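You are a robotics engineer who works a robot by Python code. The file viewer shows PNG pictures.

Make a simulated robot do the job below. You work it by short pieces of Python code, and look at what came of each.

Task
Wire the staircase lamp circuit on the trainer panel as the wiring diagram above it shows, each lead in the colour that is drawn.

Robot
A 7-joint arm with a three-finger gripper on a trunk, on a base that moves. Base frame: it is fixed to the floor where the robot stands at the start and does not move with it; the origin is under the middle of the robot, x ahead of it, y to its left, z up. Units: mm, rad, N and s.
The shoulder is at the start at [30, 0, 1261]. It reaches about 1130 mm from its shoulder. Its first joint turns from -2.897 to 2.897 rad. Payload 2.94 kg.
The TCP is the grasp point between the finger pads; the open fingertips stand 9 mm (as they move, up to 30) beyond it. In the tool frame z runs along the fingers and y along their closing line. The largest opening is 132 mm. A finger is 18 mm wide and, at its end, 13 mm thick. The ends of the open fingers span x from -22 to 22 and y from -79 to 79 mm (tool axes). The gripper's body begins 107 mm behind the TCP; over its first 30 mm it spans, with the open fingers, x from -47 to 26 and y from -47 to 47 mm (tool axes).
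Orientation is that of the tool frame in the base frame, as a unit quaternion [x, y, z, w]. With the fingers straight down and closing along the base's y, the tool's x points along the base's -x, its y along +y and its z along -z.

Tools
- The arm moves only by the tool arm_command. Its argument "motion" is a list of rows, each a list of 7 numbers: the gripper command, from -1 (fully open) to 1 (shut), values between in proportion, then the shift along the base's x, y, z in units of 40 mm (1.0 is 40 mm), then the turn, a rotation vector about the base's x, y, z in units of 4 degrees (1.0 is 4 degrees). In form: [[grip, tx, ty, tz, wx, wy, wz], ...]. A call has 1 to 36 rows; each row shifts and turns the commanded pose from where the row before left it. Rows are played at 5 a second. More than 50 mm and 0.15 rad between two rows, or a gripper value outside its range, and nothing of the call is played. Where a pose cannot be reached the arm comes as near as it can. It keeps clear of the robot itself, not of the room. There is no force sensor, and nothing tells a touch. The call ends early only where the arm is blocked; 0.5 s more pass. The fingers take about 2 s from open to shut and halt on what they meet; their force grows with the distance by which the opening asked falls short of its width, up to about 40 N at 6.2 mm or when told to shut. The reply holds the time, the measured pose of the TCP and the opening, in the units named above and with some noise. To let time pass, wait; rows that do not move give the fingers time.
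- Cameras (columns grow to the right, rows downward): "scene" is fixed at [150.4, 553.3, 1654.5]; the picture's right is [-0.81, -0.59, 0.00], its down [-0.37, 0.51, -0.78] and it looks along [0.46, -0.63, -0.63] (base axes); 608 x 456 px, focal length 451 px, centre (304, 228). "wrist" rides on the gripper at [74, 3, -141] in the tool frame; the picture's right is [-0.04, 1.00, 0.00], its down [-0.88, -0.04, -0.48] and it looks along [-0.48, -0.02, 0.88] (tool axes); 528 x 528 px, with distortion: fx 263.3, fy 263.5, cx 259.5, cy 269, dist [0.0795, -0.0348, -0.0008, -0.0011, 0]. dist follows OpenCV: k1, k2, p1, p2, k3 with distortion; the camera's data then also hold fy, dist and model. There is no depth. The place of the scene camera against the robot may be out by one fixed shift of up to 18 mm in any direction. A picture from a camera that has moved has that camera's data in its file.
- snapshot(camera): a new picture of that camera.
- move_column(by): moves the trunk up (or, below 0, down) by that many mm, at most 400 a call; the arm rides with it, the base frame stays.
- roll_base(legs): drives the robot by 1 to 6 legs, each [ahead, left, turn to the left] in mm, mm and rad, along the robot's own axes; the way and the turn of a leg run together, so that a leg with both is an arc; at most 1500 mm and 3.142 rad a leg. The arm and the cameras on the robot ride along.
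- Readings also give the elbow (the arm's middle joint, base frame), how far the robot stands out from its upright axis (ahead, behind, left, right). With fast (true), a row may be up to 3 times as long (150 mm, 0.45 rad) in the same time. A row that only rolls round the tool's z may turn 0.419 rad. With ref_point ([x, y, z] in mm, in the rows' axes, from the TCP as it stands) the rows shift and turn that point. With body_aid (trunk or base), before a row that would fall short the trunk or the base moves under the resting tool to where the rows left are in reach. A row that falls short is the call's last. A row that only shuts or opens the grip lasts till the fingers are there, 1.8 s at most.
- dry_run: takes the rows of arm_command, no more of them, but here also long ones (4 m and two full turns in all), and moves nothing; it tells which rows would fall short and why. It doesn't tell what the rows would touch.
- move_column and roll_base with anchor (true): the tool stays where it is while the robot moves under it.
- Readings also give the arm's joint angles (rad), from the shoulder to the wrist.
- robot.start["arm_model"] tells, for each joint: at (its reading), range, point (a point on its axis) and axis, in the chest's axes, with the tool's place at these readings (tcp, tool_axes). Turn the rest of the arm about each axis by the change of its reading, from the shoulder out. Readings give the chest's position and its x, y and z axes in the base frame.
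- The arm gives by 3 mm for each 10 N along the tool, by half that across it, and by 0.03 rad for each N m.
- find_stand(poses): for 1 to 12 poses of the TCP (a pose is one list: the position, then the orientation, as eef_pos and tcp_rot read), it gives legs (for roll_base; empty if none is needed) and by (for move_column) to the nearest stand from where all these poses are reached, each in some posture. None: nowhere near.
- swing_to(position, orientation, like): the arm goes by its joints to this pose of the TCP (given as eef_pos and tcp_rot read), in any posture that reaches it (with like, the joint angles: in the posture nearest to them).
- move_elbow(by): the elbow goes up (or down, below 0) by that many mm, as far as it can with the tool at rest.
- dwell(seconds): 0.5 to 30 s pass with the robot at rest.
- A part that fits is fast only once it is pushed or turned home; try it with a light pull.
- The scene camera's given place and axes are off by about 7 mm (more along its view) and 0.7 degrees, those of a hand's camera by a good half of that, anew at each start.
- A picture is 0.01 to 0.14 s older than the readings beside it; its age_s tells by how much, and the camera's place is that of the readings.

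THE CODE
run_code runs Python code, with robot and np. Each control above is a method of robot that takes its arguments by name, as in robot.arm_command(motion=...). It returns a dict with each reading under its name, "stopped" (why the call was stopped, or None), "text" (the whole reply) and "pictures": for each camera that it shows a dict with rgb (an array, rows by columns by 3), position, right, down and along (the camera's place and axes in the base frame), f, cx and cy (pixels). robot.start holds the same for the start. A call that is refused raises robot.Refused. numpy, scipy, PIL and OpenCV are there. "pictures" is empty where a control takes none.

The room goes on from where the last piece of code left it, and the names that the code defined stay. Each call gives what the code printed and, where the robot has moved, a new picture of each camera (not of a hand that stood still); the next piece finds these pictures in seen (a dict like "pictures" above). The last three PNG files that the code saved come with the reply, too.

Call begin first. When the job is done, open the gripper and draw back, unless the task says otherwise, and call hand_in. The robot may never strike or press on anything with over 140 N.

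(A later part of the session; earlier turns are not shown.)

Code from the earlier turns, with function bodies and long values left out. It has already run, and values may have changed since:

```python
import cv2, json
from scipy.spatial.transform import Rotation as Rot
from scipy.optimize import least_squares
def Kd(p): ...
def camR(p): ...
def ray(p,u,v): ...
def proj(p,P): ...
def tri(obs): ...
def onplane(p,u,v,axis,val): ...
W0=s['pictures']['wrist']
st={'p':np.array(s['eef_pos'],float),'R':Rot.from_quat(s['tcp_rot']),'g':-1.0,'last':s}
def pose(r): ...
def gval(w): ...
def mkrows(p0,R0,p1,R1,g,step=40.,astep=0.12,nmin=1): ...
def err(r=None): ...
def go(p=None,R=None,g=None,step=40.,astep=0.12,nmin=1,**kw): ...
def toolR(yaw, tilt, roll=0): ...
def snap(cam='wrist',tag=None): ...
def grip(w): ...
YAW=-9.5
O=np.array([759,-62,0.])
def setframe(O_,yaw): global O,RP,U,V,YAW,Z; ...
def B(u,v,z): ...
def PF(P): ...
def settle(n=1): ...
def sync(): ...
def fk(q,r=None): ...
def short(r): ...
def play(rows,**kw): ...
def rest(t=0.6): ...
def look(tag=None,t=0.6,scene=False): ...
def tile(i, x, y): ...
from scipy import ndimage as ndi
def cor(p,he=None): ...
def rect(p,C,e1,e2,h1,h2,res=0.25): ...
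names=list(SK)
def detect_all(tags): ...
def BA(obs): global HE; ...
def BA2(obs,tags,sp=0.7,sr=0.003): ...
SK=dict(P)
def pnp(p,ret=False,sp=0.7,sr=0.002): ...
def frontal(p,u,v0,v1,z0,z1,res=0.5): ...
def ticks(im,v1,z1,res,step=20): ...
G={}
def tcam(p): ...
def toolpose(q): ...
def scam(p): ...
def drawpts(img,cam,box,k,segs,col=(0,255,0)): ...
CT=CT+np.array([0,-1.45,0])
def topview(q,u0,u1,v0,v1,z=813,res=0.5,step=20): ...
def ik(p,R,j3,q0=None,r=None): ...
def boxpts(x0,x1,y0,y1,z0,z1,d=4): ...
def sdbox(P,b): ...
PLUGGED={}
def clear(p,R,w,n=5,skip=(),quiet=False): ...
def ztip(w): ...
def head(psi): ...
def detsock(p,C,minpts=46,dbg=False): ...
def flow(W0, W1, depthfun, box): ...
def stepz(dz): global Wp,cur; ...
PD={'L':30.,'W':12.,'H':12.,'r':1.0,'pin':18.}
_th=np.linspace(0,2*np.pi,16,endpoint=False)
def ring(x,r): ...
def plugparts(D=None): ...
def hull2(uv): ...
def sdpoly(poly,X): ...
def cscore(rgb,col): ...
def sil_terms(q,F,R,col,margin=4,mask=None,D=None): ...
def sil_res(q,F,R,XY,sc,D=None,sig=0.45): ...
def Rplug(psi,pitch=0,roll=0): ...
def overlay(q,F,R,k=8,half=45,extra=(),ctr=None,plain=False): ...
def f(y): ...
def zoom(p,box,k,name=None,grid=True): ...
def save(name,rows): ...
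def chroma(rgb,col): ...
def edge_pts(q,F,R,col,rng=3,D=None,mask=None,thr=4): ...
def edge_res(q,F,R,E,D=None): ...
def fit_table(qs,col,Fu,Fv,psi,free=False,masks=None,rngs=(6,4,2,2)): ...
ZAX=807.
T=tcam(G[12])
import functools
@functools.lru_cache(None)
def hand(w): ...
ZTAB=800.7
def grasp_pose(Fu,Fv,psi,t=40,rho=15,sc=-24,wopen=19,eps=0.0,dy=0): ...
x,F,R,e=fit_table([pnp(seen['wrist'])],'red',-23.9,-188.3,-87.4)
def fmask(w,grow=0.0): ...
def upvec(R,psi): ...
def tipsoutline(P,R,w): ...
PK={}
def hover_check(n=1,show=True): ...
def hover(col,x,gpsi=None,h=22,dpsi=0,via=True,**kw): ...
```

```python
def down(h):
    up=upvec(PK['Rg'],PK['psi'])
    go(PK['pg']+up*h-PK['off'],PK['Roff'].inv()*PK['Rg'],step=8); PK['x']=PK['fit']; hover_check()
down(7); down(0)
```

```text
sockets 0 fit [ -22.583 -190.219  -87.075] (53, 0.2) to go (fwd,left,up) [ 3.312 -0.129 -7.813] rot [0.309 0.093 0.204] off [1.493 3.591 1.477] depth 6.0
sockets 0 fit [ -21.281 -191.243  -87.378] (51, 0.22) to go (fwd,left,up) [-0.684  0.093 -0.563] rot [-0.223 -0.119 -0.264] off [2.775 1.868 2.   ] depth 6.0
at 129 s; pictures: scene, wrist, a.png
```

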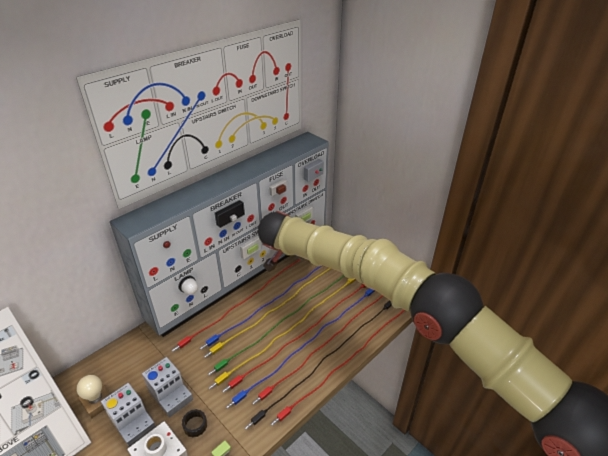

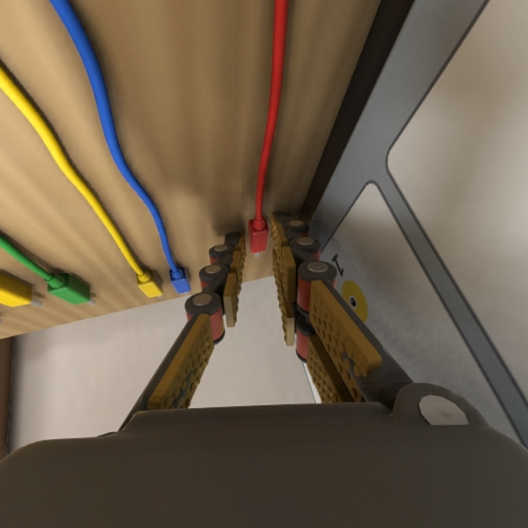

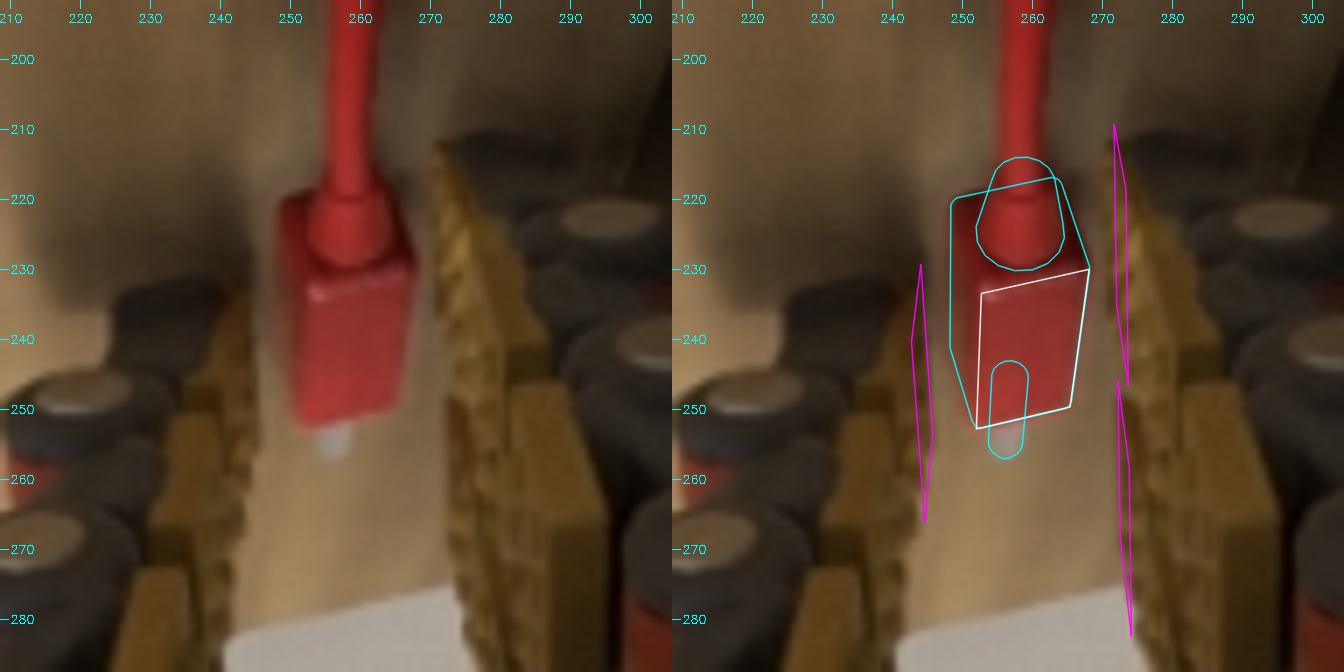

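```python
def contact_fit(q,w):
    P,R=toolpose(q); low=min((P+R.apply(hand(round(w))[k]))[:,2].min() for k in('Atip','Btip','Ttip'))
    q=dict(q); q['position']=q['position']+Z*(ZTAB-low); P,R=toolpose(q)
    x,F,Rp,e=fit_table([q],PK['col'],*PK['fit'],masks=[fmask(w)],rngs=(4,3,2,2))
    c=P+R.apply([9,0,ztip(11)]); print('low was',round(low-ZTAB,1),'fit',x,e,'sc',round((c-F)@head(x[2]),1),'thumb corner above axis',round((c-F)@upvec(R,PK['psi']),1))
    return q,x,F,Rp
print(PK['q']['r'], PF(st['p']),PF(PK['pg']))
contact_fit(PK['q'],PK['q']['r']['grip_width'])
for i in range(3):
    W=look(); print(W['r']['eef_pos'],W['position'])
```

```text
{'eef_pos': [698.7, -211.9, 833.2], 'tcp_rot': [0.703, 0.616, -0.168, 0.314], 'grip_width': 19.0, 'joint angles': [0.173, 1.037, 0.086, 0.742, -0.766, 1.082, 1.84], 'clock': 129.3} [ -32.798 -160.589  831.197] [ -29.876 -158.016  832.674]
low was 0.6 fit [ -21.534 -190.06   -87.266] (52, 0.24) sc -22.2 thumb corner above axis -0.0
[698.7, -211.9, 833.1] [696.1 -66.6 892.8]
[698.7, -211.9, 833.1] [696.1 -66.6 892.8]
[698.7, -211.9, 833.1] [696.1 -66.6 892.8]
at 131 s; pictures: scene, wrist
```

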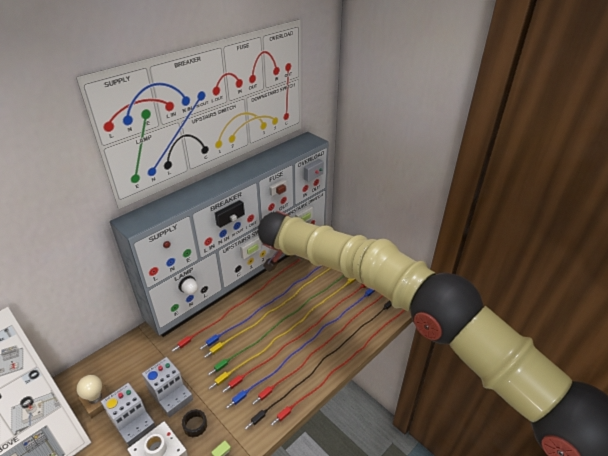

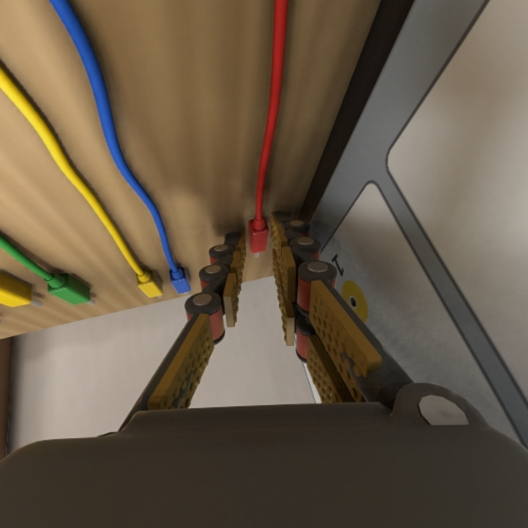

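```python
go(st['p']+Z*0.8)
r=grip(7); Wa=look(); print(Wa['r'])
go(st['p']+upvec(PK['Rg'],PK['psi'])*15-U*5,step=8); Wb=look(); print(Wb['r'])
save('a.png',[[zoom(Wa,(215,190,305,285),7),zoom(Wb,(215,190,305,285),7)]])
```

```text
{'eef_pos': [699.4, -212.0, 832.5], 'tcp_rot': [0.702, 0.615, -0.167, 0.317], 'grip_width': 13.0, 'joint angles': [0.171, 1.031, 0.089, 0.745, -0.775, 1.079, 1.848], 'clock': 133.9}
{'eef_pos': [691.0, -212.0, 847.1], 'tcp_rot': [0.704, 0.615, -0.167, 0.315], 'grip_width': 13.0, 'joint angles': [0.173, 0.988, 0.098, 0.782, -0.768, 1.08, 1.847], 'clock': 135.8}
at 136 s; pictures: scene, wrist, a.png
```

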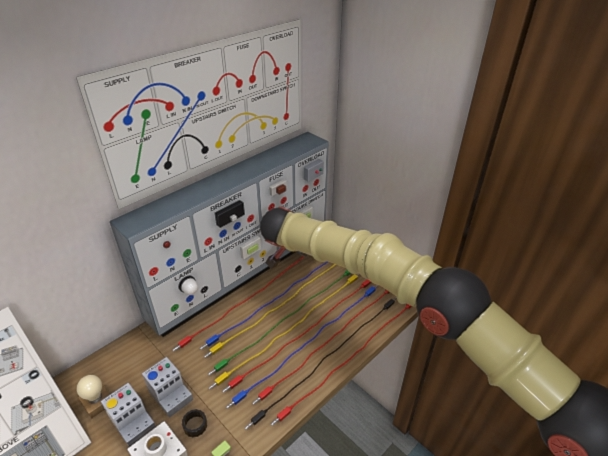

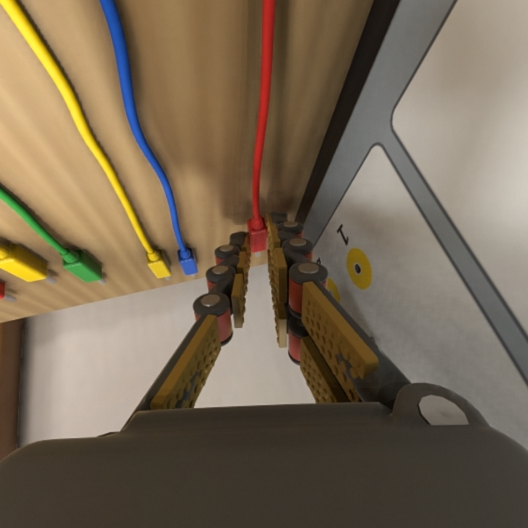

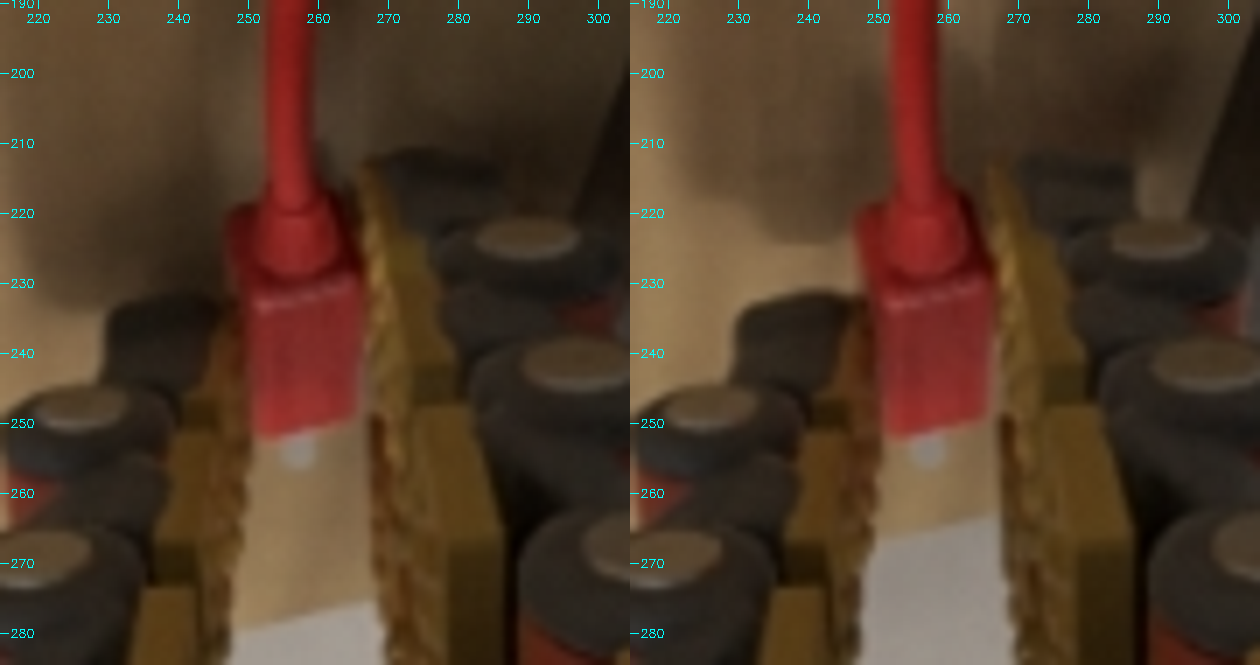

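```python
HD={}
def fit_hand(W,F0,R0,col,show=True,sig=(1.5,1.5,2.0,4,2,10)):
    T=tcam(W);mask=fmask(W['r']['grip_width']+2.5)
    c=F0+R0.apply([-15,0,0]);rd=(c-CT)/np.linalg.norm(c-CT);ey=np.array([0,1,0.]);ex=np.cross(ey,rd)
    def mk(y):
        R=R0*Rot.from_euler('ZYX',y[3:],degrees=True); return c+rd*y[0]*0.4+ey*y[1]+ex*y[2]+R.apply([15,0,0]),R
    x=np.zeros(6)
    for rg in(3,2,2):
        E=edge_pts(T,*mk(x),col,rg,mask=mask,thr=3)
        sol=least_squares(lambda y:np.concatenate([edge_res(T,*mk(y),E)/0.5,y/np.array(sig)]),x,loss='soft_l1',f_scale=1);x=sol.x
    F,R=mk(x); tip=F+R.apply([PD['pin'],0,0]); ax=R.apply([1,0,0])
    print('in hand: change',x,len(E),round(np.std(sol.fun[:-6])*.5,2),'tip',tip,'px',proj(T,tip)[0],'tilt',round(np.degrees(np.arctan2(ax[2],-ax[0])),1),'yaw',round(np.degrees(np.arcsin(ax[1])),1))
    HD.update(F=F,R=R,tip=tip,ax=ax,col=col)
    if show: save('b.png',[overlay(T,F,R,10,34,plain=True)])
def inhand_from_table(q,F,Rp):
    P,R=toolpose(q); return R.inv().apply(F-P),R.inv()*Rp
qc,x,F,Rp=contact_fit(PK['q'],19.0)
F0,R0=inhand_from_table(qc,F,Rp)
fit_hand(Wb,F0,R0,'red')
def align(a,b):
    w=np.cross(a,b);n=np.linalg.norm(w); return Rot.from_rotvec(w/n*np.arctan2(n,a@b)) if n>1e-9 else Rot.identity()
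def ins_R(roll=0):
    R=toolR(YAW,40); R=align(R.apply(HD['ax']),U)*R
    return Rot.from_rotvec(U*np.radians(roll))*R
def ins_p(k,d,R):  # pin tip d mm inside socket k (negative: in front of it)
    return SK[k]+U*d-R.apply(HD['tip'])
Ri=ins_R(0)
for d in(-25,10,14,18.7): print(d,end=' '); clear(ins_p('DC',d,Ri),Ri,13)
def path_clear(p0,R0,p1,R1,w,n=8,skip=()):
    w_=(R1*R0.inv()).as_rotvec();return [round(float(clear(p0+(p1-p0)*a,Rot.from_rotvec(w_*a)*R0,w,quiet=True,skip=skip)),1) for a in np.linspace(0,1,n+1)]
p1=st['p']+Z*45-U*35; print(path_clear(st['p'],st['R'],p1,st['R'],13,3),path_clear(p1,st['R'],ins_p('DC',-30,Ri),Ri,13))
```

```text
low was 0.6 fit [ -21.534 -190.06   -87.266] (52, 0.24) sc -22.2 thumb corner above axis -0.0
in hand: change [ 0.108 -0.104  0.322  4.017  0.132  4.699] 59 0.5 tip [-21.981  -0.587  52.891] px [258.631 254.864] tilt 39.9 yaw 0.0
-25 clear: [(31.8, 'Btip', 'swD'), (32.0, 'Btip', 'rkD'), (37.5, 'B', 'rkD'), (41.8, 'Btip', 'panel'), (43.2, 'B', 'swD')]
10 clear: [(3.1, 'Btip', 'swD'), (4.0, 'B', 'rkD'), (6.0, 'Btip', 'rkD'), (6.8, 'Btip', 'panel'), (8.2, 'B', 'swD')]
14 clear: [(0.4, 'Btip', 'swD'), (1.1, 'B', 'rkD'), (2.8, 'Btip', 'panel'), (4.2, 'B', 'swD'), (4.2, 'Btip', 'rkD')]
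18.7 clear: [(-2.3, 'Btip', 'swD'), (-1.9, 'Btip', 'panel'), (-1.7, 'B', 'rkD'), (-0.5, 'B', 'swD'), (4.2, 'Btip', 'rkD')]
[13.9, 22.9, 29.5, 35.4] [35.4, 33.2, 31.8, 31.5, 30.4, 30.0, 31.0, 33.1, 35.9]
at 136 s; pictures: b.png
```

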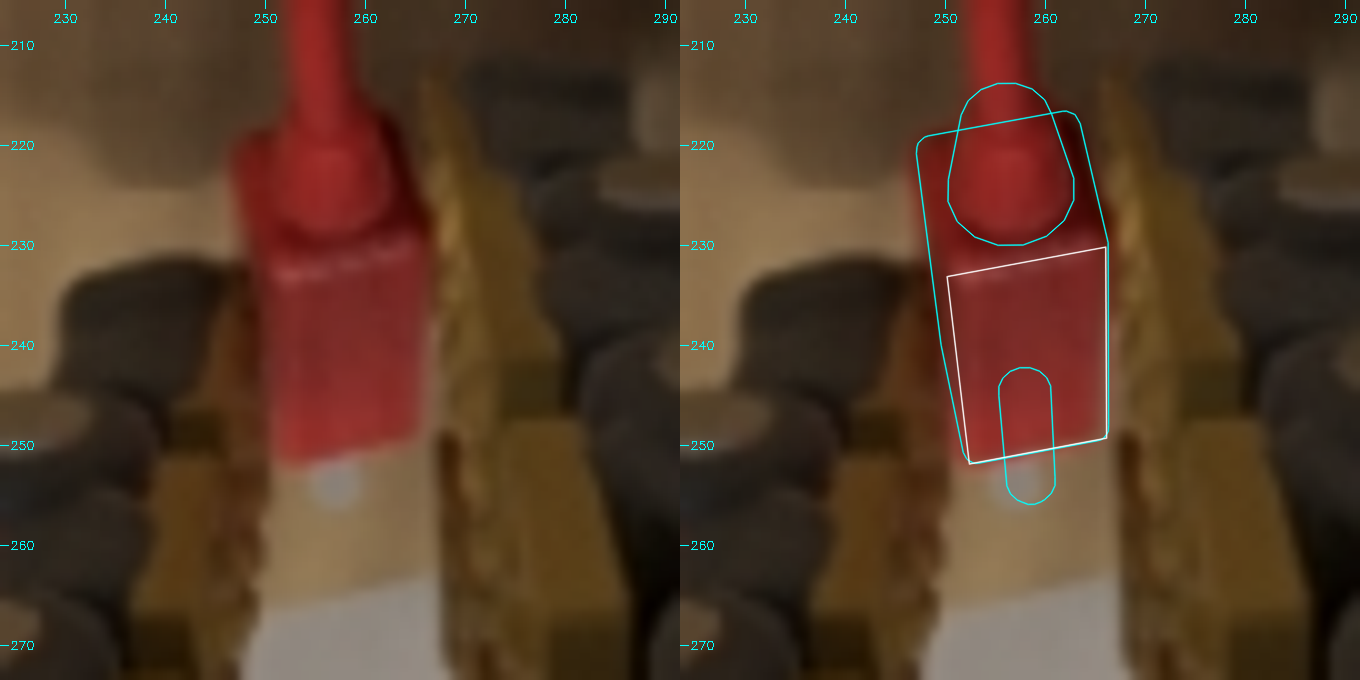

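```python
def pin_end(T,F,R):
    uv=proj(T,F+R.apply(plugparts()['pin'])); c=proj(T,F+R.apply([PD['pin']-2.5,0,0]))[0]
    return np.array([c[0],uv[:,1].max()])
def pin_detect(W,guess):
    a=W['rgb'].astype(float); sc=(a[...,2]+5)/(a[...,0]+5)
    cx,ey=guess
    for it in range(3):
        xs=np.arange(-5,5.01,.25); prof=np.mean([ndi.map_coordinates(sc,[np.full(len(xs),ey-d),cx+xs],order=1) for d in(2,2.5,3,3.5)],0)
        lo=(prof[:4].mean()+prof[-4:].mean())/2; hi=prof.max(); w=np.clip(prof-(lo+hi)/2,0,None); cx+=w@xs/max(w.sum(),1e-9)
        ys=np.arange(-4,5,.1); pr=ndi.map_coordinates(sc,[ey+ys,np.full(len(ys),cx)],order=1); i0=np.argmax(pr[:60]); bg=pr[-15:].mean()
        j=i0+np.argmax(pr[i0:]<(pr[i0]+bg)/2); ey+=ys[j]
    return np.array([cx,ey]),round(hi-lo,2)
def fit_hand(W,F0,R0,col,pin=None,show=True,sig=(1.5,1.5,2.0,4,1.5,10)):
    T=tcam(W);mask=fmask(W['r']['grip_width']+2.5)
    c=F0+R0.apply([-15,0,0]);rd=(c-CT)/np.linalg.norm(c-CT);ey=np.array([0,1,0.]);ex=np.cross(ey,rd)
    def mk(y):
        R=R0*Rot.from_euler('ZYX',y[3:],degrees=True); return c+rd*y[0]*0.4+ey*y[1]+ex*y[2]+R.apply([15,0,0]),R
    x=np.zeros(6)
    for it,rg in enumerate((3,2,1.5,1.5)):
        E=edge_pts(T,*mk(x),col,rg,mask=mask,thr=3)
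        if it==1 and pin is None: pin,con=pin_detect(W,pin_end(T,*mk(x))); print('pin seen at',pin,con)
        sol=least_squares(lambda y:np.concatenate([edge_res(T,*mk(y),E)/0.7]+([np.repeat((pin_end(T,*mk(y))-pin)/0.4,8)] if pin is not None else [])+[y/np.array(sig)]),x,loss='soft_l1',f_scale=1);x=sol.x
    F,R=mk(x); tip=F+R.apply([PD['pin'],0,0]); ax=R.apply([1,0,0])
    print('in hand: change',x,len(E),round(np.std(sol.fun[:len(E)])*.7,2),'tip',tip,'end px',pin_end(T,F,R),'tilt',round(np.degrees(np.arctan2(ax[2],-ax[0])),1),'yaw',round(np.degrees(np.arcsin(ax[1])),1))
    HD.update(F=F,R=R,tip=tip,ax=ax,col=col,W=W)
    if show: save('b.png',[overlay(T,F,R,10,34,plain=True)])
fit_hand(Wb,F0,R0,'red')
Ri=ins_R(0)
go(p1,step=20); r=go(ins_p('DC',-30,Ri),Ri,step=20,astep=0.08); print(r['joint angles'],r['grip_width'])
def sock_check(k,k_=10,half=34,show=True,name='a.png'):
    W=look(); q,ns=pnp(W,True); P,R=toolpose(q)
    tip=P+R.apply(HD['tip']); e=PF(tip)-PF(SK[k]); ax=PF(O+R.apply(HD['ax']))
    HD.update(q=q,off=P-st['p'],Roff=R*st['R'].inv(),e=e)
    print('sockets',ns,'tip-socket (u,v,z)',e,'axis dev',np.degrees(ax[1:]),'off',PF(P)-PF(st['p']),'w',W['r']['grip_width'])
    if show:
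        circ=lambda r:SK[k]+np.outer(r*np.cos(np.linspace(0,2*np.pi,40)),V)+np.outer(r*np.sin(np.linspace(0,2*np.pi,40)),Z)
        save(name,[overlay(q,P+R.apply(HD['F']),R*HD['R'],k_,half,[circ(10.45),circ(2.2)],ctr=(258,248),plain=True)])
    return W
W=sock_check('DC')
```

```text
pin seen at [257.3   256.307] 0.26
in hand: change [ 0.263 -0.314  0.344  2.447 -0.139  1.627] 48 0.33 tip [-22.215  -1.655  52.66 ] end px [257.326 256.305] tilt 39.3 yaw -1.5
[0.489, 0.632, 0.14, 1.244, 0.475, 0.513, -0.696] 13.0
sockets 3 tip-socket (u,v,z) [-29.495   2.791   1.025] axis dev [0.105 0.05 ] off [0.482 2.567 0.983] w 13.0
at 142 s; pictures: scene, wrist, b.png, a.png
```

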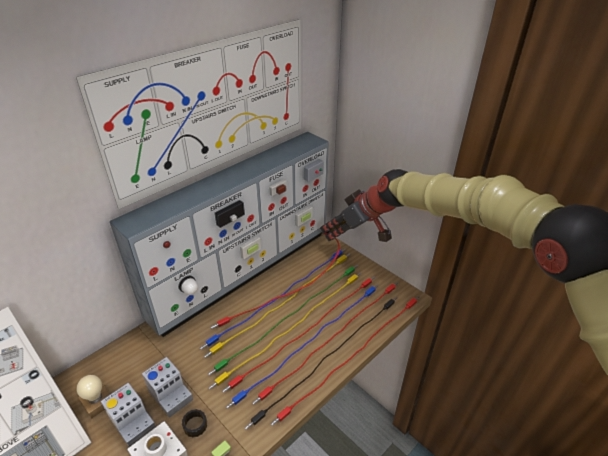

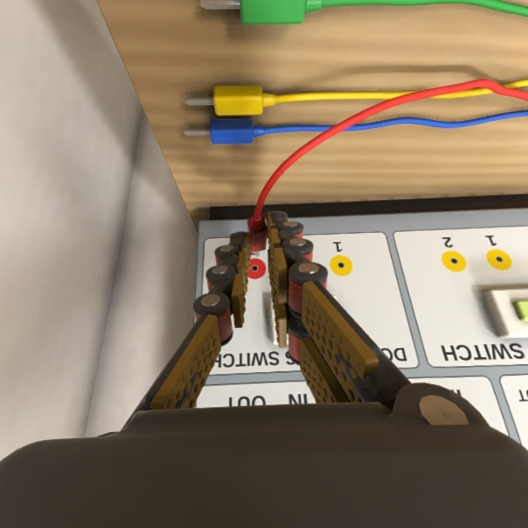

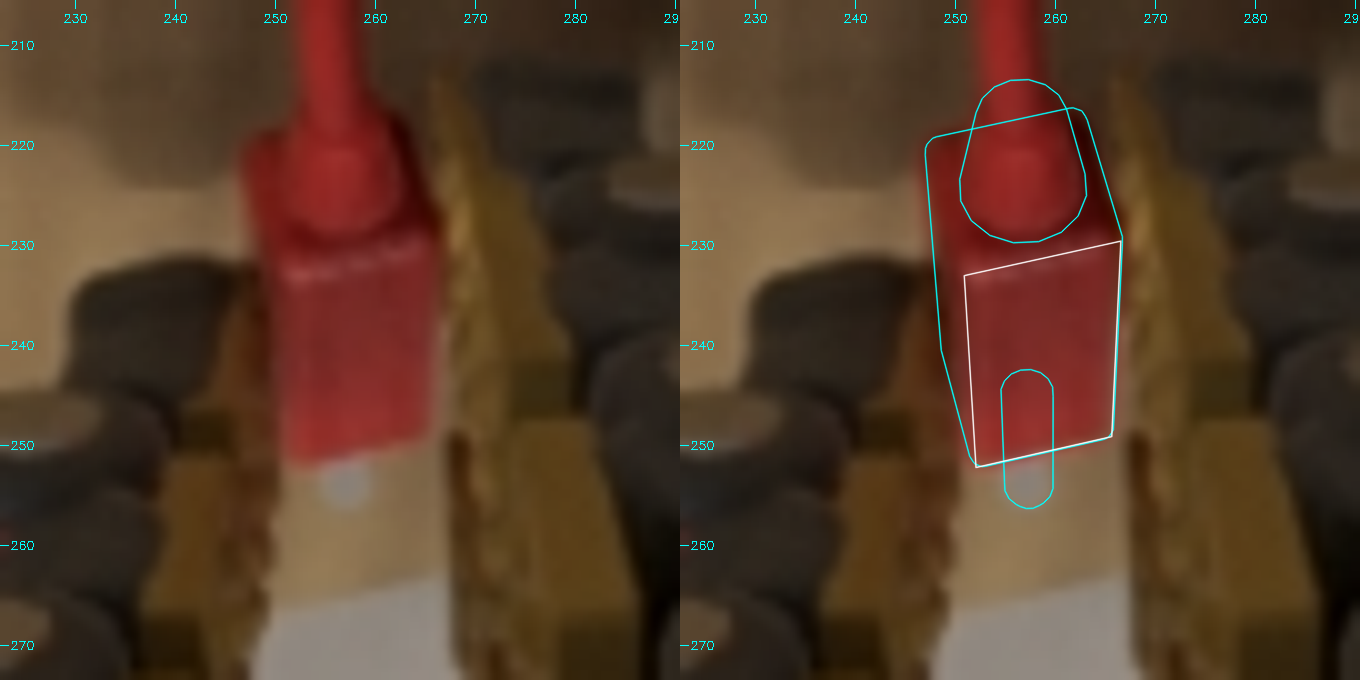

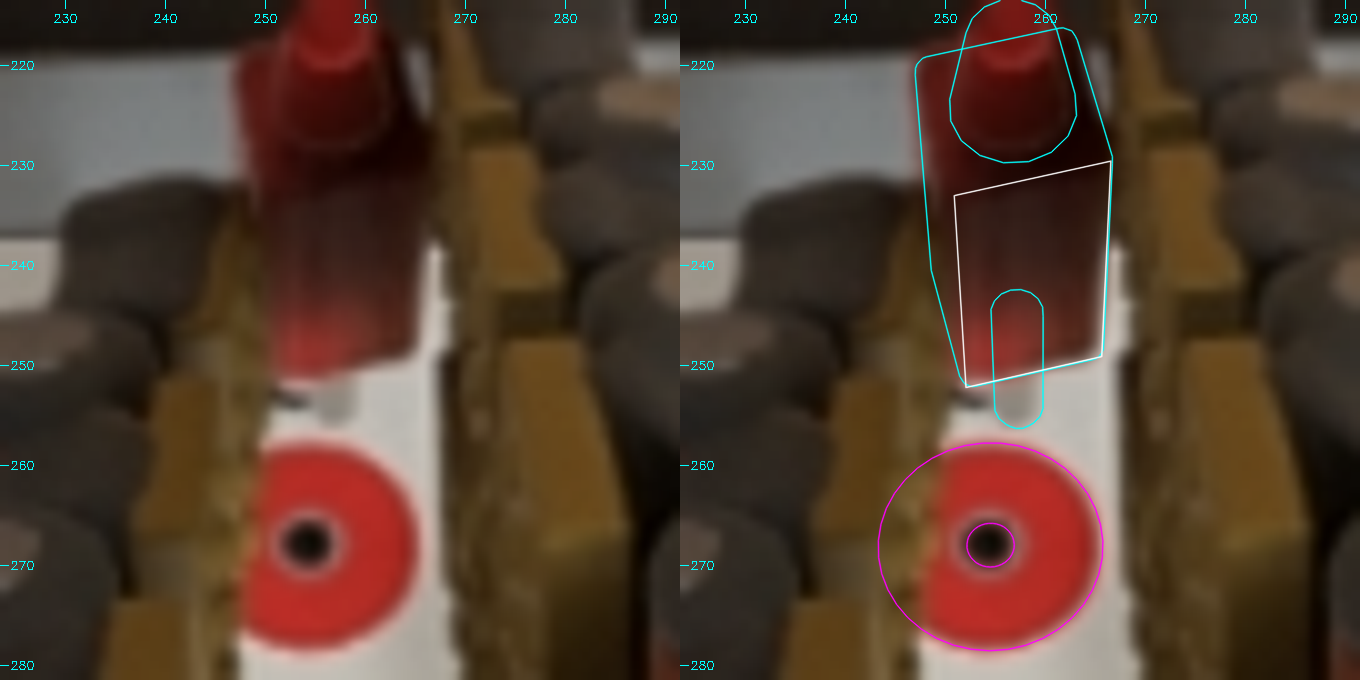

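```python
def dethole(p,C):
    im,A,Bb=rect(p,C,-V,-Z,7,7,0.2); f=im.astype(float).max(2); f=ndi.gaussian_filter(f,2)
    rr=np.hypot(A,Bb); i=np.argmin(np.where(rr<3,f,999)); cx,cy=A.flat[i],Bb.flat[i]
    for it in range(4):
        rr=np.hypot(A-cx,Bb-cy); rim=np.percentile(f[(rr>2.6)&(rr<3.4)],25); lo=f[rr<1].min()
        if rim-lo<18 or lo>0.6*rim: return None
        w=np.clip((rim+lo)/2-f,0,None)*(rr<2.9); cx,cy=(w*A).sum()/w.sum(),(w*Bb).sum()/w.sum()
    if not 7<(w>0).sum()*0.04<20: return None
    return proj(p,C-V*cx-Z*cy)[0]
def pnp(p,ret=False,sp=0.8,sr=0.0025,hole=None):
    q=cor(p); ob=[]
    for k in names:
        if k in PLUGGED: continue
        d=detsock(q,SK[k],44)
        if d: ob.append((k,d[0],0.12))
    if hole:
        d=dethole(q,SK[hole])
        if d is not None: ob.append((hole,d,0.1))
    if not ob: return (q,[]) if ret else q
    Pw=np.array([SK[o[0]] for o in ob]);uv=np.array([o[1] for o in ob]);sg=np.array([o[2] for o in ob])[:,None]
    sc=np.array([sp,sp,sp,sr,sr,sr])
    sol=least_squares(lambda x:np.concatenate([((proj(cor(q,x*sc),Pw)-uv)/sg).ravel(),x]),np.zeros(6),loss='soft_l1',f_scale=2)
    q=cor(q,sol.x*sc)
    return (q,[o[0] for o in ob]) if ret else q
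def sock_check(k,show=True,name='a.png',hole=True):
    W=look(); q,ns=pnp(W,True,hole=k if hole else None); P,R=toolpose(q)
    tip=P+R.apply(HD['tip']); e=PF(tip)-PF(SK[k]); ax=PF(O+R.apply(HD['ax']))
    HD.update(q=q,off=P-st['p'],Roff=R*st['R'].inv(),e=e,toff=tip-(st['p']+st['R'].apply(HD['tip'])))
    print(','.join(ns),'| tip-socket',e.round(2),'axis',np.degrees(ax[1:]).round(1),'tip off',(HD['toff']@RP).round(1),'w',W['r']['grip_width'])
    circ=lambda r:SK[k]+np.outer(r*np.cos(np.linspace(0,2*np.pi,40)),V)+np.outer(r*np.sin(np.linspace(0,2*np.pi,40)),Z)
    HD['img']=overlay(q,P+R.apply(HD['F']),R*HD['R'],9,30,[circ(10.45),circ(2.2)],ctr=(258,244),plain=True)
    if show: save(name,[HD['img']])
    return W
def aim(k,d,dz=0,dv=0,step=6):
    go(st['p']+U*(d-HD['e'][0])+V*(dv-HD['e'][1])+Z*(dz-HD['e'][2]),step=step); W=sock_check(k,hole=d<-7); return HD['img']
ims=[aim('DC',-12),aim('DC',-4)]; save('a.png',ims)
```

```text
U2,D1,DC | tip-socket [-11.85  -0.4    0.09] axis [0.1 0.2] tip off [0.7 2.4 1.1] w 13.0
U2,D1 | tip-socket [-4.57  0.06  0.34] axis [-0.   0.3] tip off [0.1 2.5 1.4] w 13.0
at 145 s; pictures: scene, wrist, a.png
```

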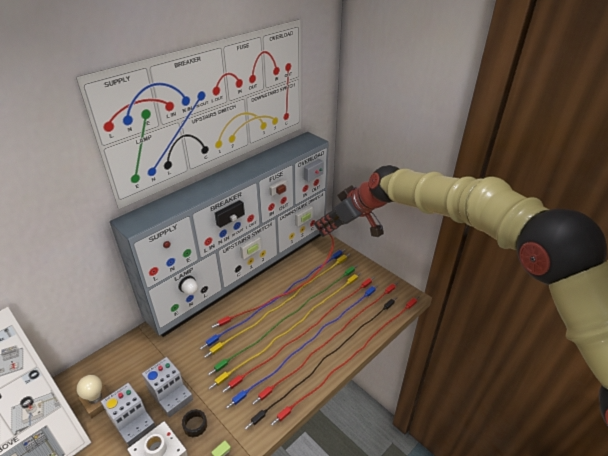

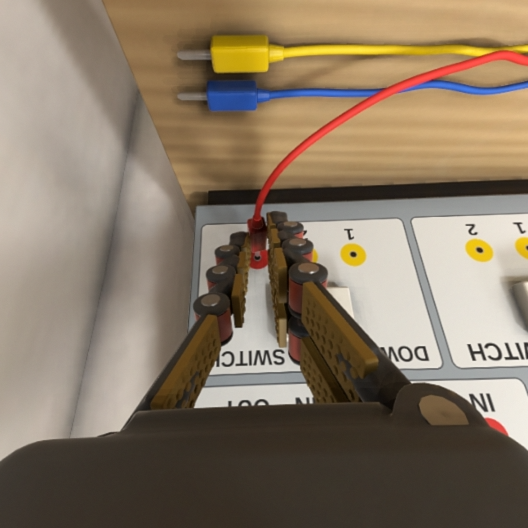

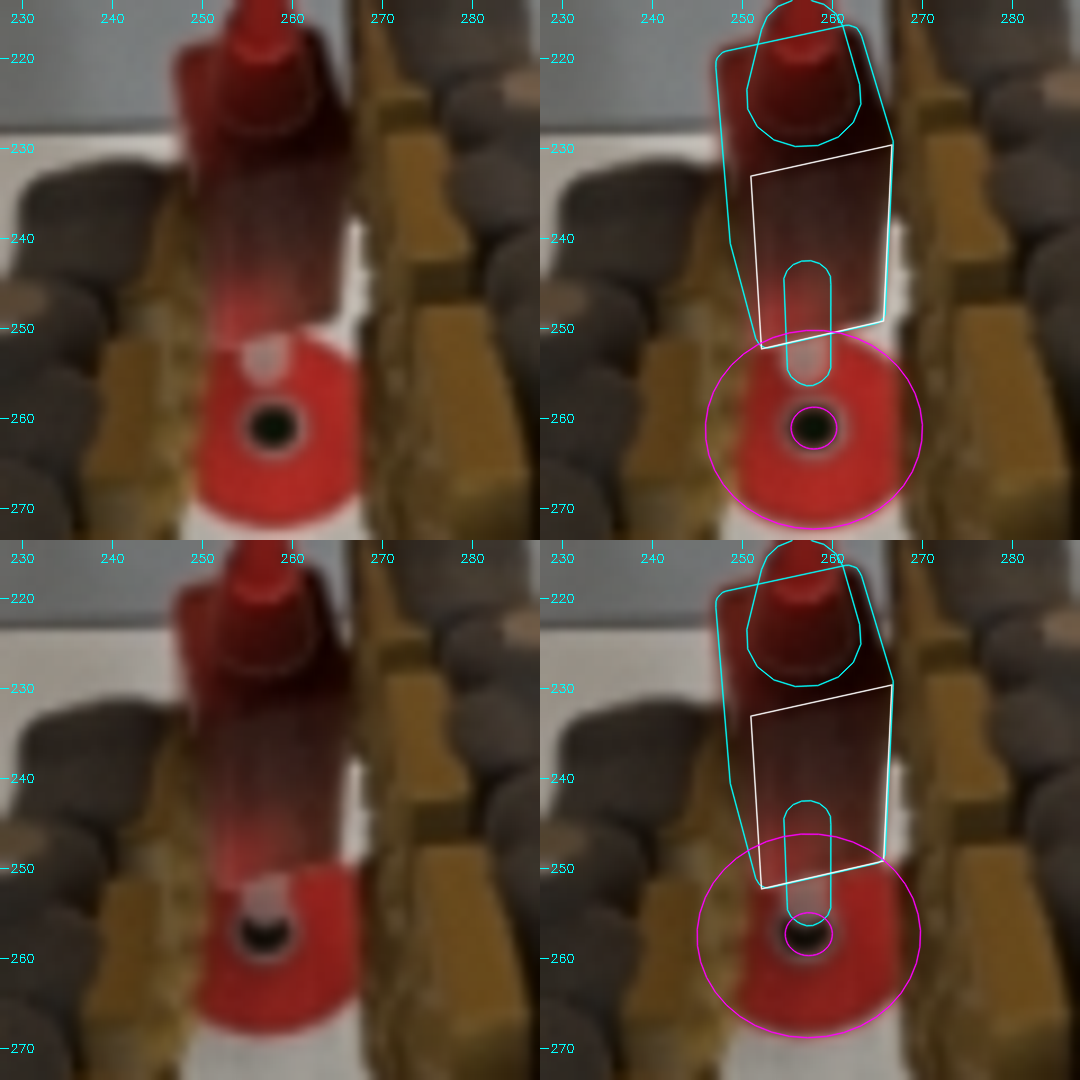

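```python
def push(k,du,step=3):
    go(st['p']+U*du,step=step); sock_check(k,hole=False,show=False); return HD['img']
ims=[aim('DC',0.5),push('DC',3),push('DC',3)]; save('a.png',ims)
```

```text
U2,D1 | tip-socket [ 0.63 -0.11  0.44] axis [-0.1  0.1] tip off [0.2 2.3 1.9] w 13.0
U2,D1 | tip-socket [ 3.44 -0.05  0.26] axis [-0.1  0.3] tip off [0.  2.4 1.7] w 13.0
U2,D1 | tip-socket [ 5.64  0.12 -0.07] axis [-0.1  0.1] tip off [-0.8  2.6  1.4] w 13.0
at 148 s; pictures: scene, wrist, a.png
```

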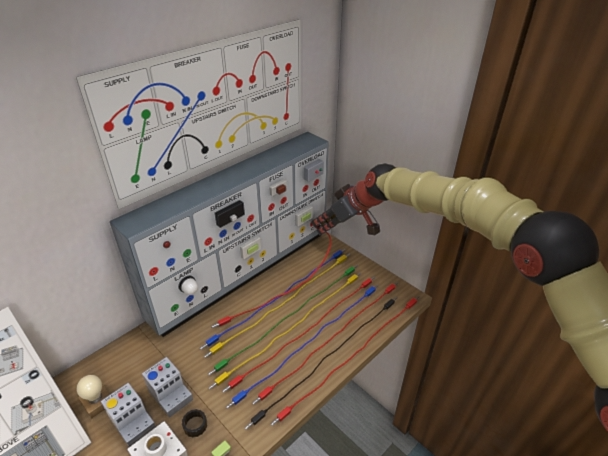

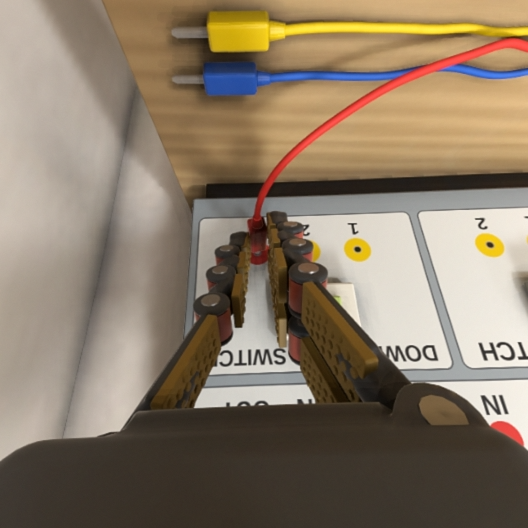

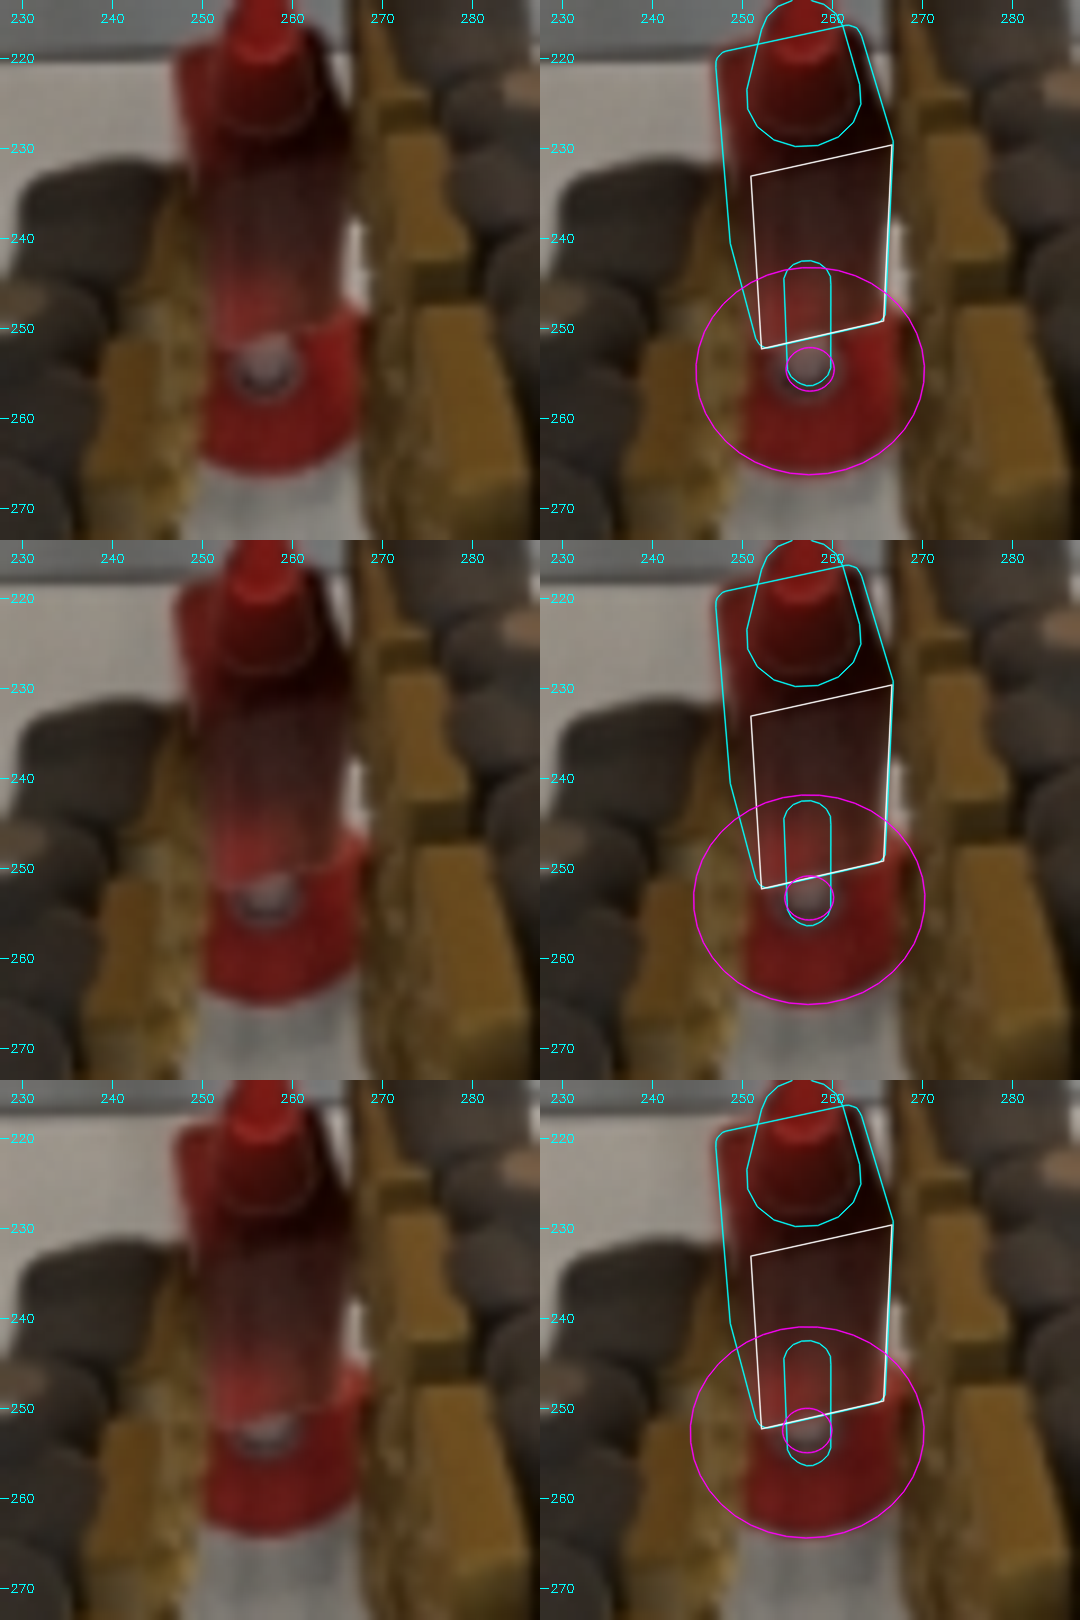

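```python
ims=[push('DC',3),push('DC',3)]; save('a.png',ims)
P,R=toolpose(HD['q']); clear(P,R,13)
def regrasp_pose(k,depth,t,roll=0,s0=-19,h0=0):
    # thumb tip centre s0 behind the plug's front face, h0 above its axis
    R=toolR(YAW,t,roll); up=np.cross(U,R.apply([0,1,0]))
    return SK[k]+U*(depth-PD['pin']+s0)+up*h0-R.apply([0,0,ztip(11)]),R
for t,s0,h0 in((55,-17,-3),(60,-15,-3),(65,-14,-2),(70,-12,-2),(60,-17,-4)):
    p,R=regrasp_pose('DC',18.7,t,0,s0,h0); print(t,s0,end=' '); clear(p,R,11,6)
```

```text
U2,D1 | tip-socket [ 9.4   0.19 -0.14] axis [0.1 0.1] tip off [-0.   2.6  1.3] w 13.0
U2,D1 | tip-socket [11.38  0.08 -0.13] axis [-0.1  0. ] tip off [-1.   2.5  1.3] w 13.0
clear: [(2.3, 'Btip', 'swD'), (3.2, 'B', 'rkD'), (5.0, 'Btip', 'rkD'), (5.5, 'Btip', 'panel'), (6.9, 'B', 'swD')]
55 -17 clear: [(4.4, 'Btip', 'panel'), (8.9, 'Btip', 'swD'), (10.2, 'B', 'swD'), (11.8, 'Ttip', 'panel'), (12.7, 'B', 'rkD'), (14.7, 'Btip', 'rkD')]
60 -15 clear: [(4.0, 'Btip', 'panel'), (9.2, 'Btip', 'swD'), (10.5, 'Ttip', 'panel'), (11.1, 'B', 'swD'), (13.8, 'B', 'rkD'), (15.6, 'Btip', 'rkD')]
65 -14 clear: [(4.7, 'Btip', 'panel'), (9.0, 'Btip', 'swD'), (10.2, 'Ttip', 'panel'), (12.6, 'B', 'swD'), (14.7, 'B', 'rkD'), (15.7, 'Atip', 'panel')]
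70 -12 clear: [(4.5, 'Btip', 'panel'), (8.9, 'Ttip', 'panel'), (9.2, 'Btip', 'swD'), (13.4, 'Atip', 'panel'), (13.4, 'B', 'swD'), (15.9, 'B', 'rkD')]
60 -17 clear: [(6.0, 'Btip', 'panel'), (11.0, 'Btip', 'swD'), (12.5, 'Ttip', 'panel'), (13.3, 'B', 'swD'), (15.7, 'B', 'rkD'), (17.4, 'Btip', 'rkD')]
at 151 s; pictures: scene, wrist, a.png
```

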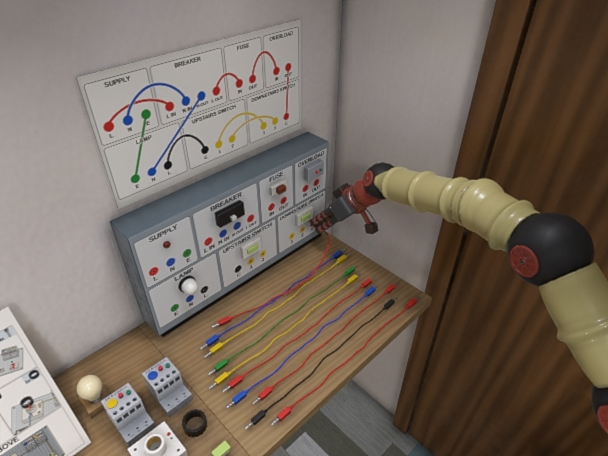

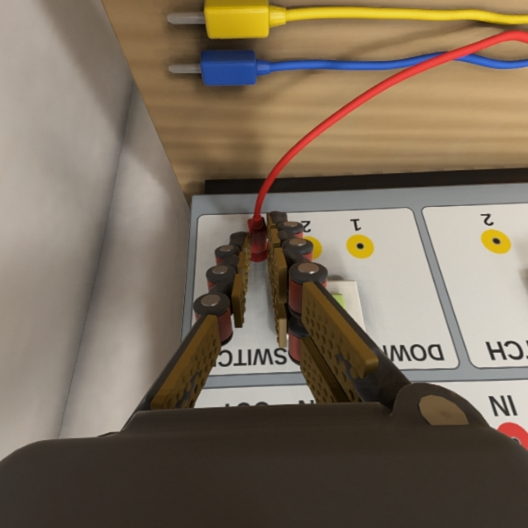

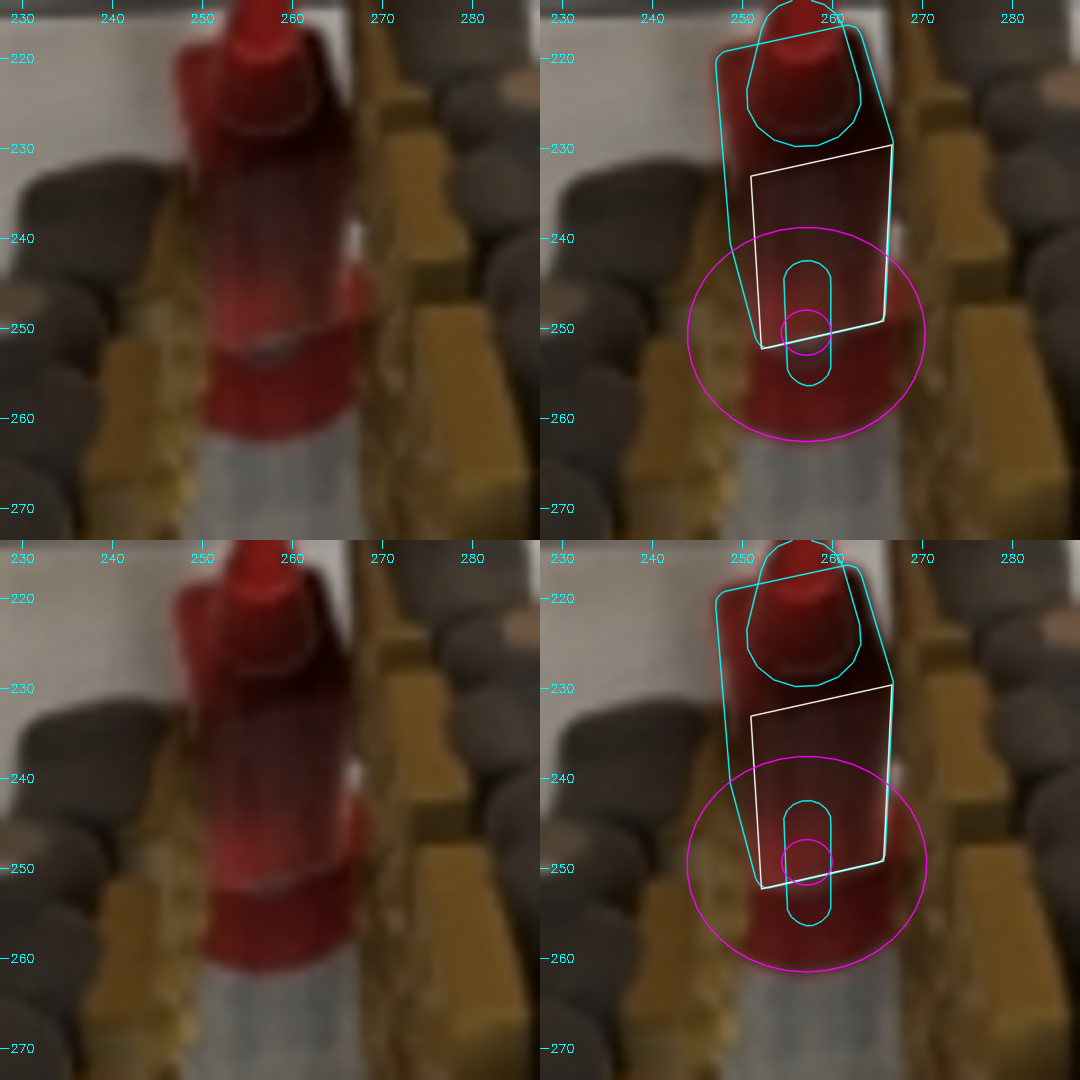

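```python
for t,s0,h0 in((40,-22,-8),(45,-21,-7),(45,-22,-6)):
    p,R=regrasp_pose('DC',18.7,t,0,s0,h0); print(t,s0,end=' '); clear(p,R,11,6)
go(st['p']-U*0.5)
grip(18); W=sock_check('DC',hole=False); W=look(t=1.5); save('b.png',[zoom(W,(228,214,288,274),9)])
```

```text
40 -22 clear: [(5.1, 'Btip', 'panel'), (9.9, 'B', 'swD'), (10.9, 'Btip', 'swD'), (11.7, 'B', 'rkD'), (15.1, 'Ttip', 'panel'), (17.6, 'Btip', 'rkD')]
45 -21 clear: [(5.4, 'Btip', 'panel'), (10.5, 'B', 'swD'), (11.4, 'Btip', 'swD'), (13.2, 'B', 'rkD'), (14.6, 'Ttip', 'panel'), (17.0, 'Btip', 'rkD')]
45 -22 clear: [(6.4, 'Btip', 'panel'), (10.8, 'B', 'swD'), (11.4, 'Btip', 'swD'), (13.3, 'B', 'rkD'), (15.6, 'Ttip', 'panel'), (16.4, 'Btip', 'rkD')]
U2,D1 | tip-socket [12.09  0.57 -0.87] axis [ 0.4 -0.1] tip off [0.2 3.  0.6] w 17.5
at 154 s; pictures: scene, wrist, a.png, b.png
```

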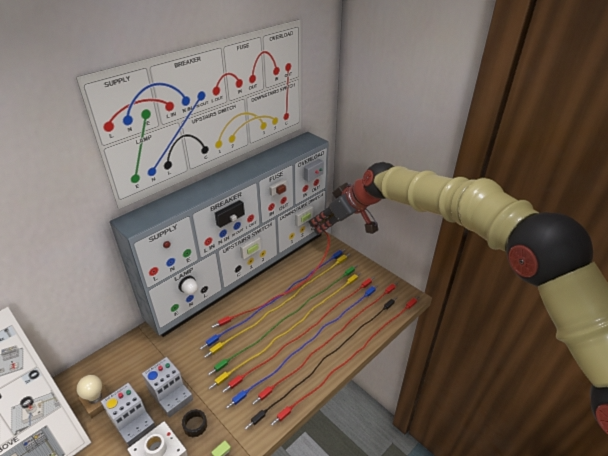

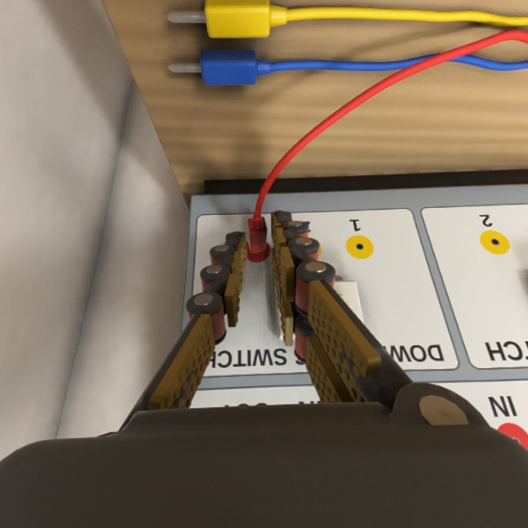

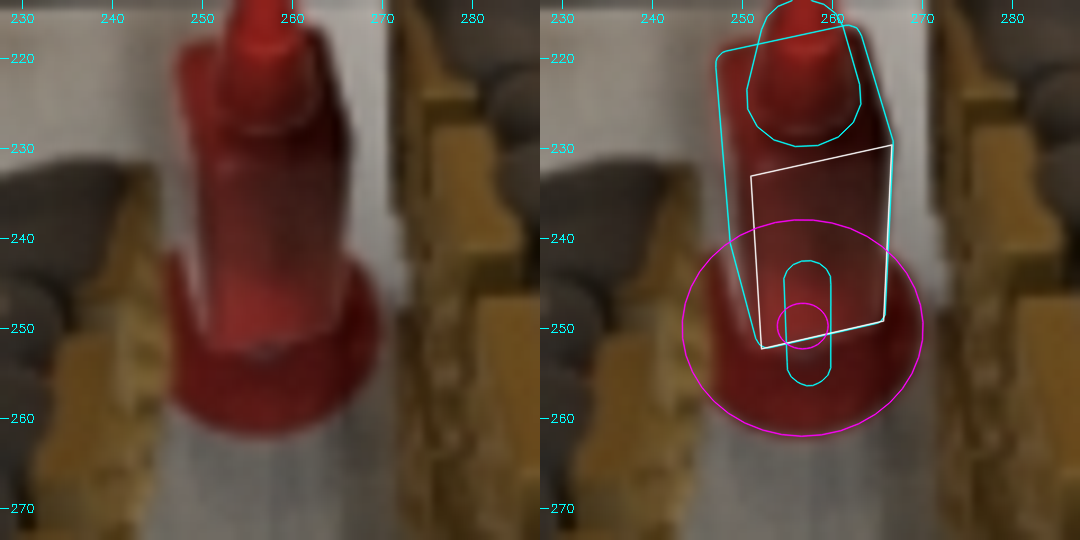

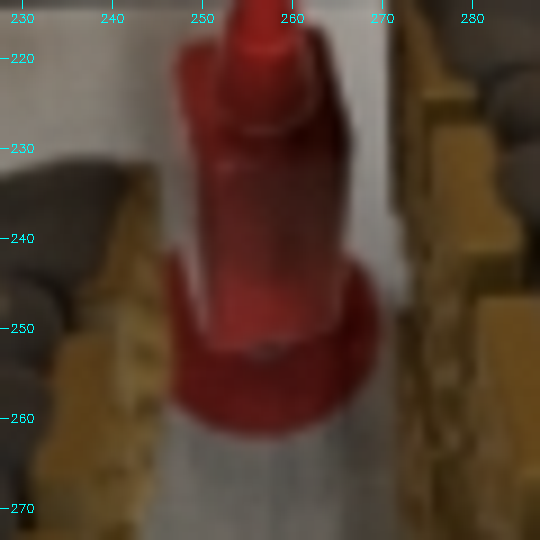

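```python
def plug_roll():
    P,R=toolpose(HD['q']); y=(R*HD['R']).apply([0,1,0]); return np.degrees(np.arctan2(y@Z,y@V))
def regrip(k,depth,t=42,s0=-22,h0=-7,roll=None):
    ro=plug_roll() if roll is None else roll
    p,R=regrasp_pose(k,depth,t,ro,s0,h0); print('roll',round(ro,1),end=' '); clear(p+U*(PD['pin']-depth),R,11,4)
    Fw=SK[k]+U*(depth-PD['pin']); Rw=Rplug(0,0,ro)
    go(p-HD['off'],HD['Roff'].inv()*R,step=5,astep=0.06)
    F=R.inv().apply(Fw-p);Rr=R.inv()*Rw; HD.update(F=F,R=Rr,tip=F+Rr.apply([PD['pin'],0,0]),ax=Rr.apply([1,0,0]))
    sock_check(k,hole=False,show=False); return HD['img']
ims=[regrip('DC',11.4)]; save('a.png',ims)
```

```text
roll -12.1 clear: [(5.6, 'Btip', 'panel'), (12.2, 'B', 'swD'), (12.2, 'Btip', 'swD'), (14.9, 'B', 'rkD')]
D1 | tip-socket [10.77 -0.33  0.7 ] axis [-0.1 -0. ] tip off [-0.4  2.7  1.3] w 17.5
at 156 s; pictures: scene, wrist, a.png
```

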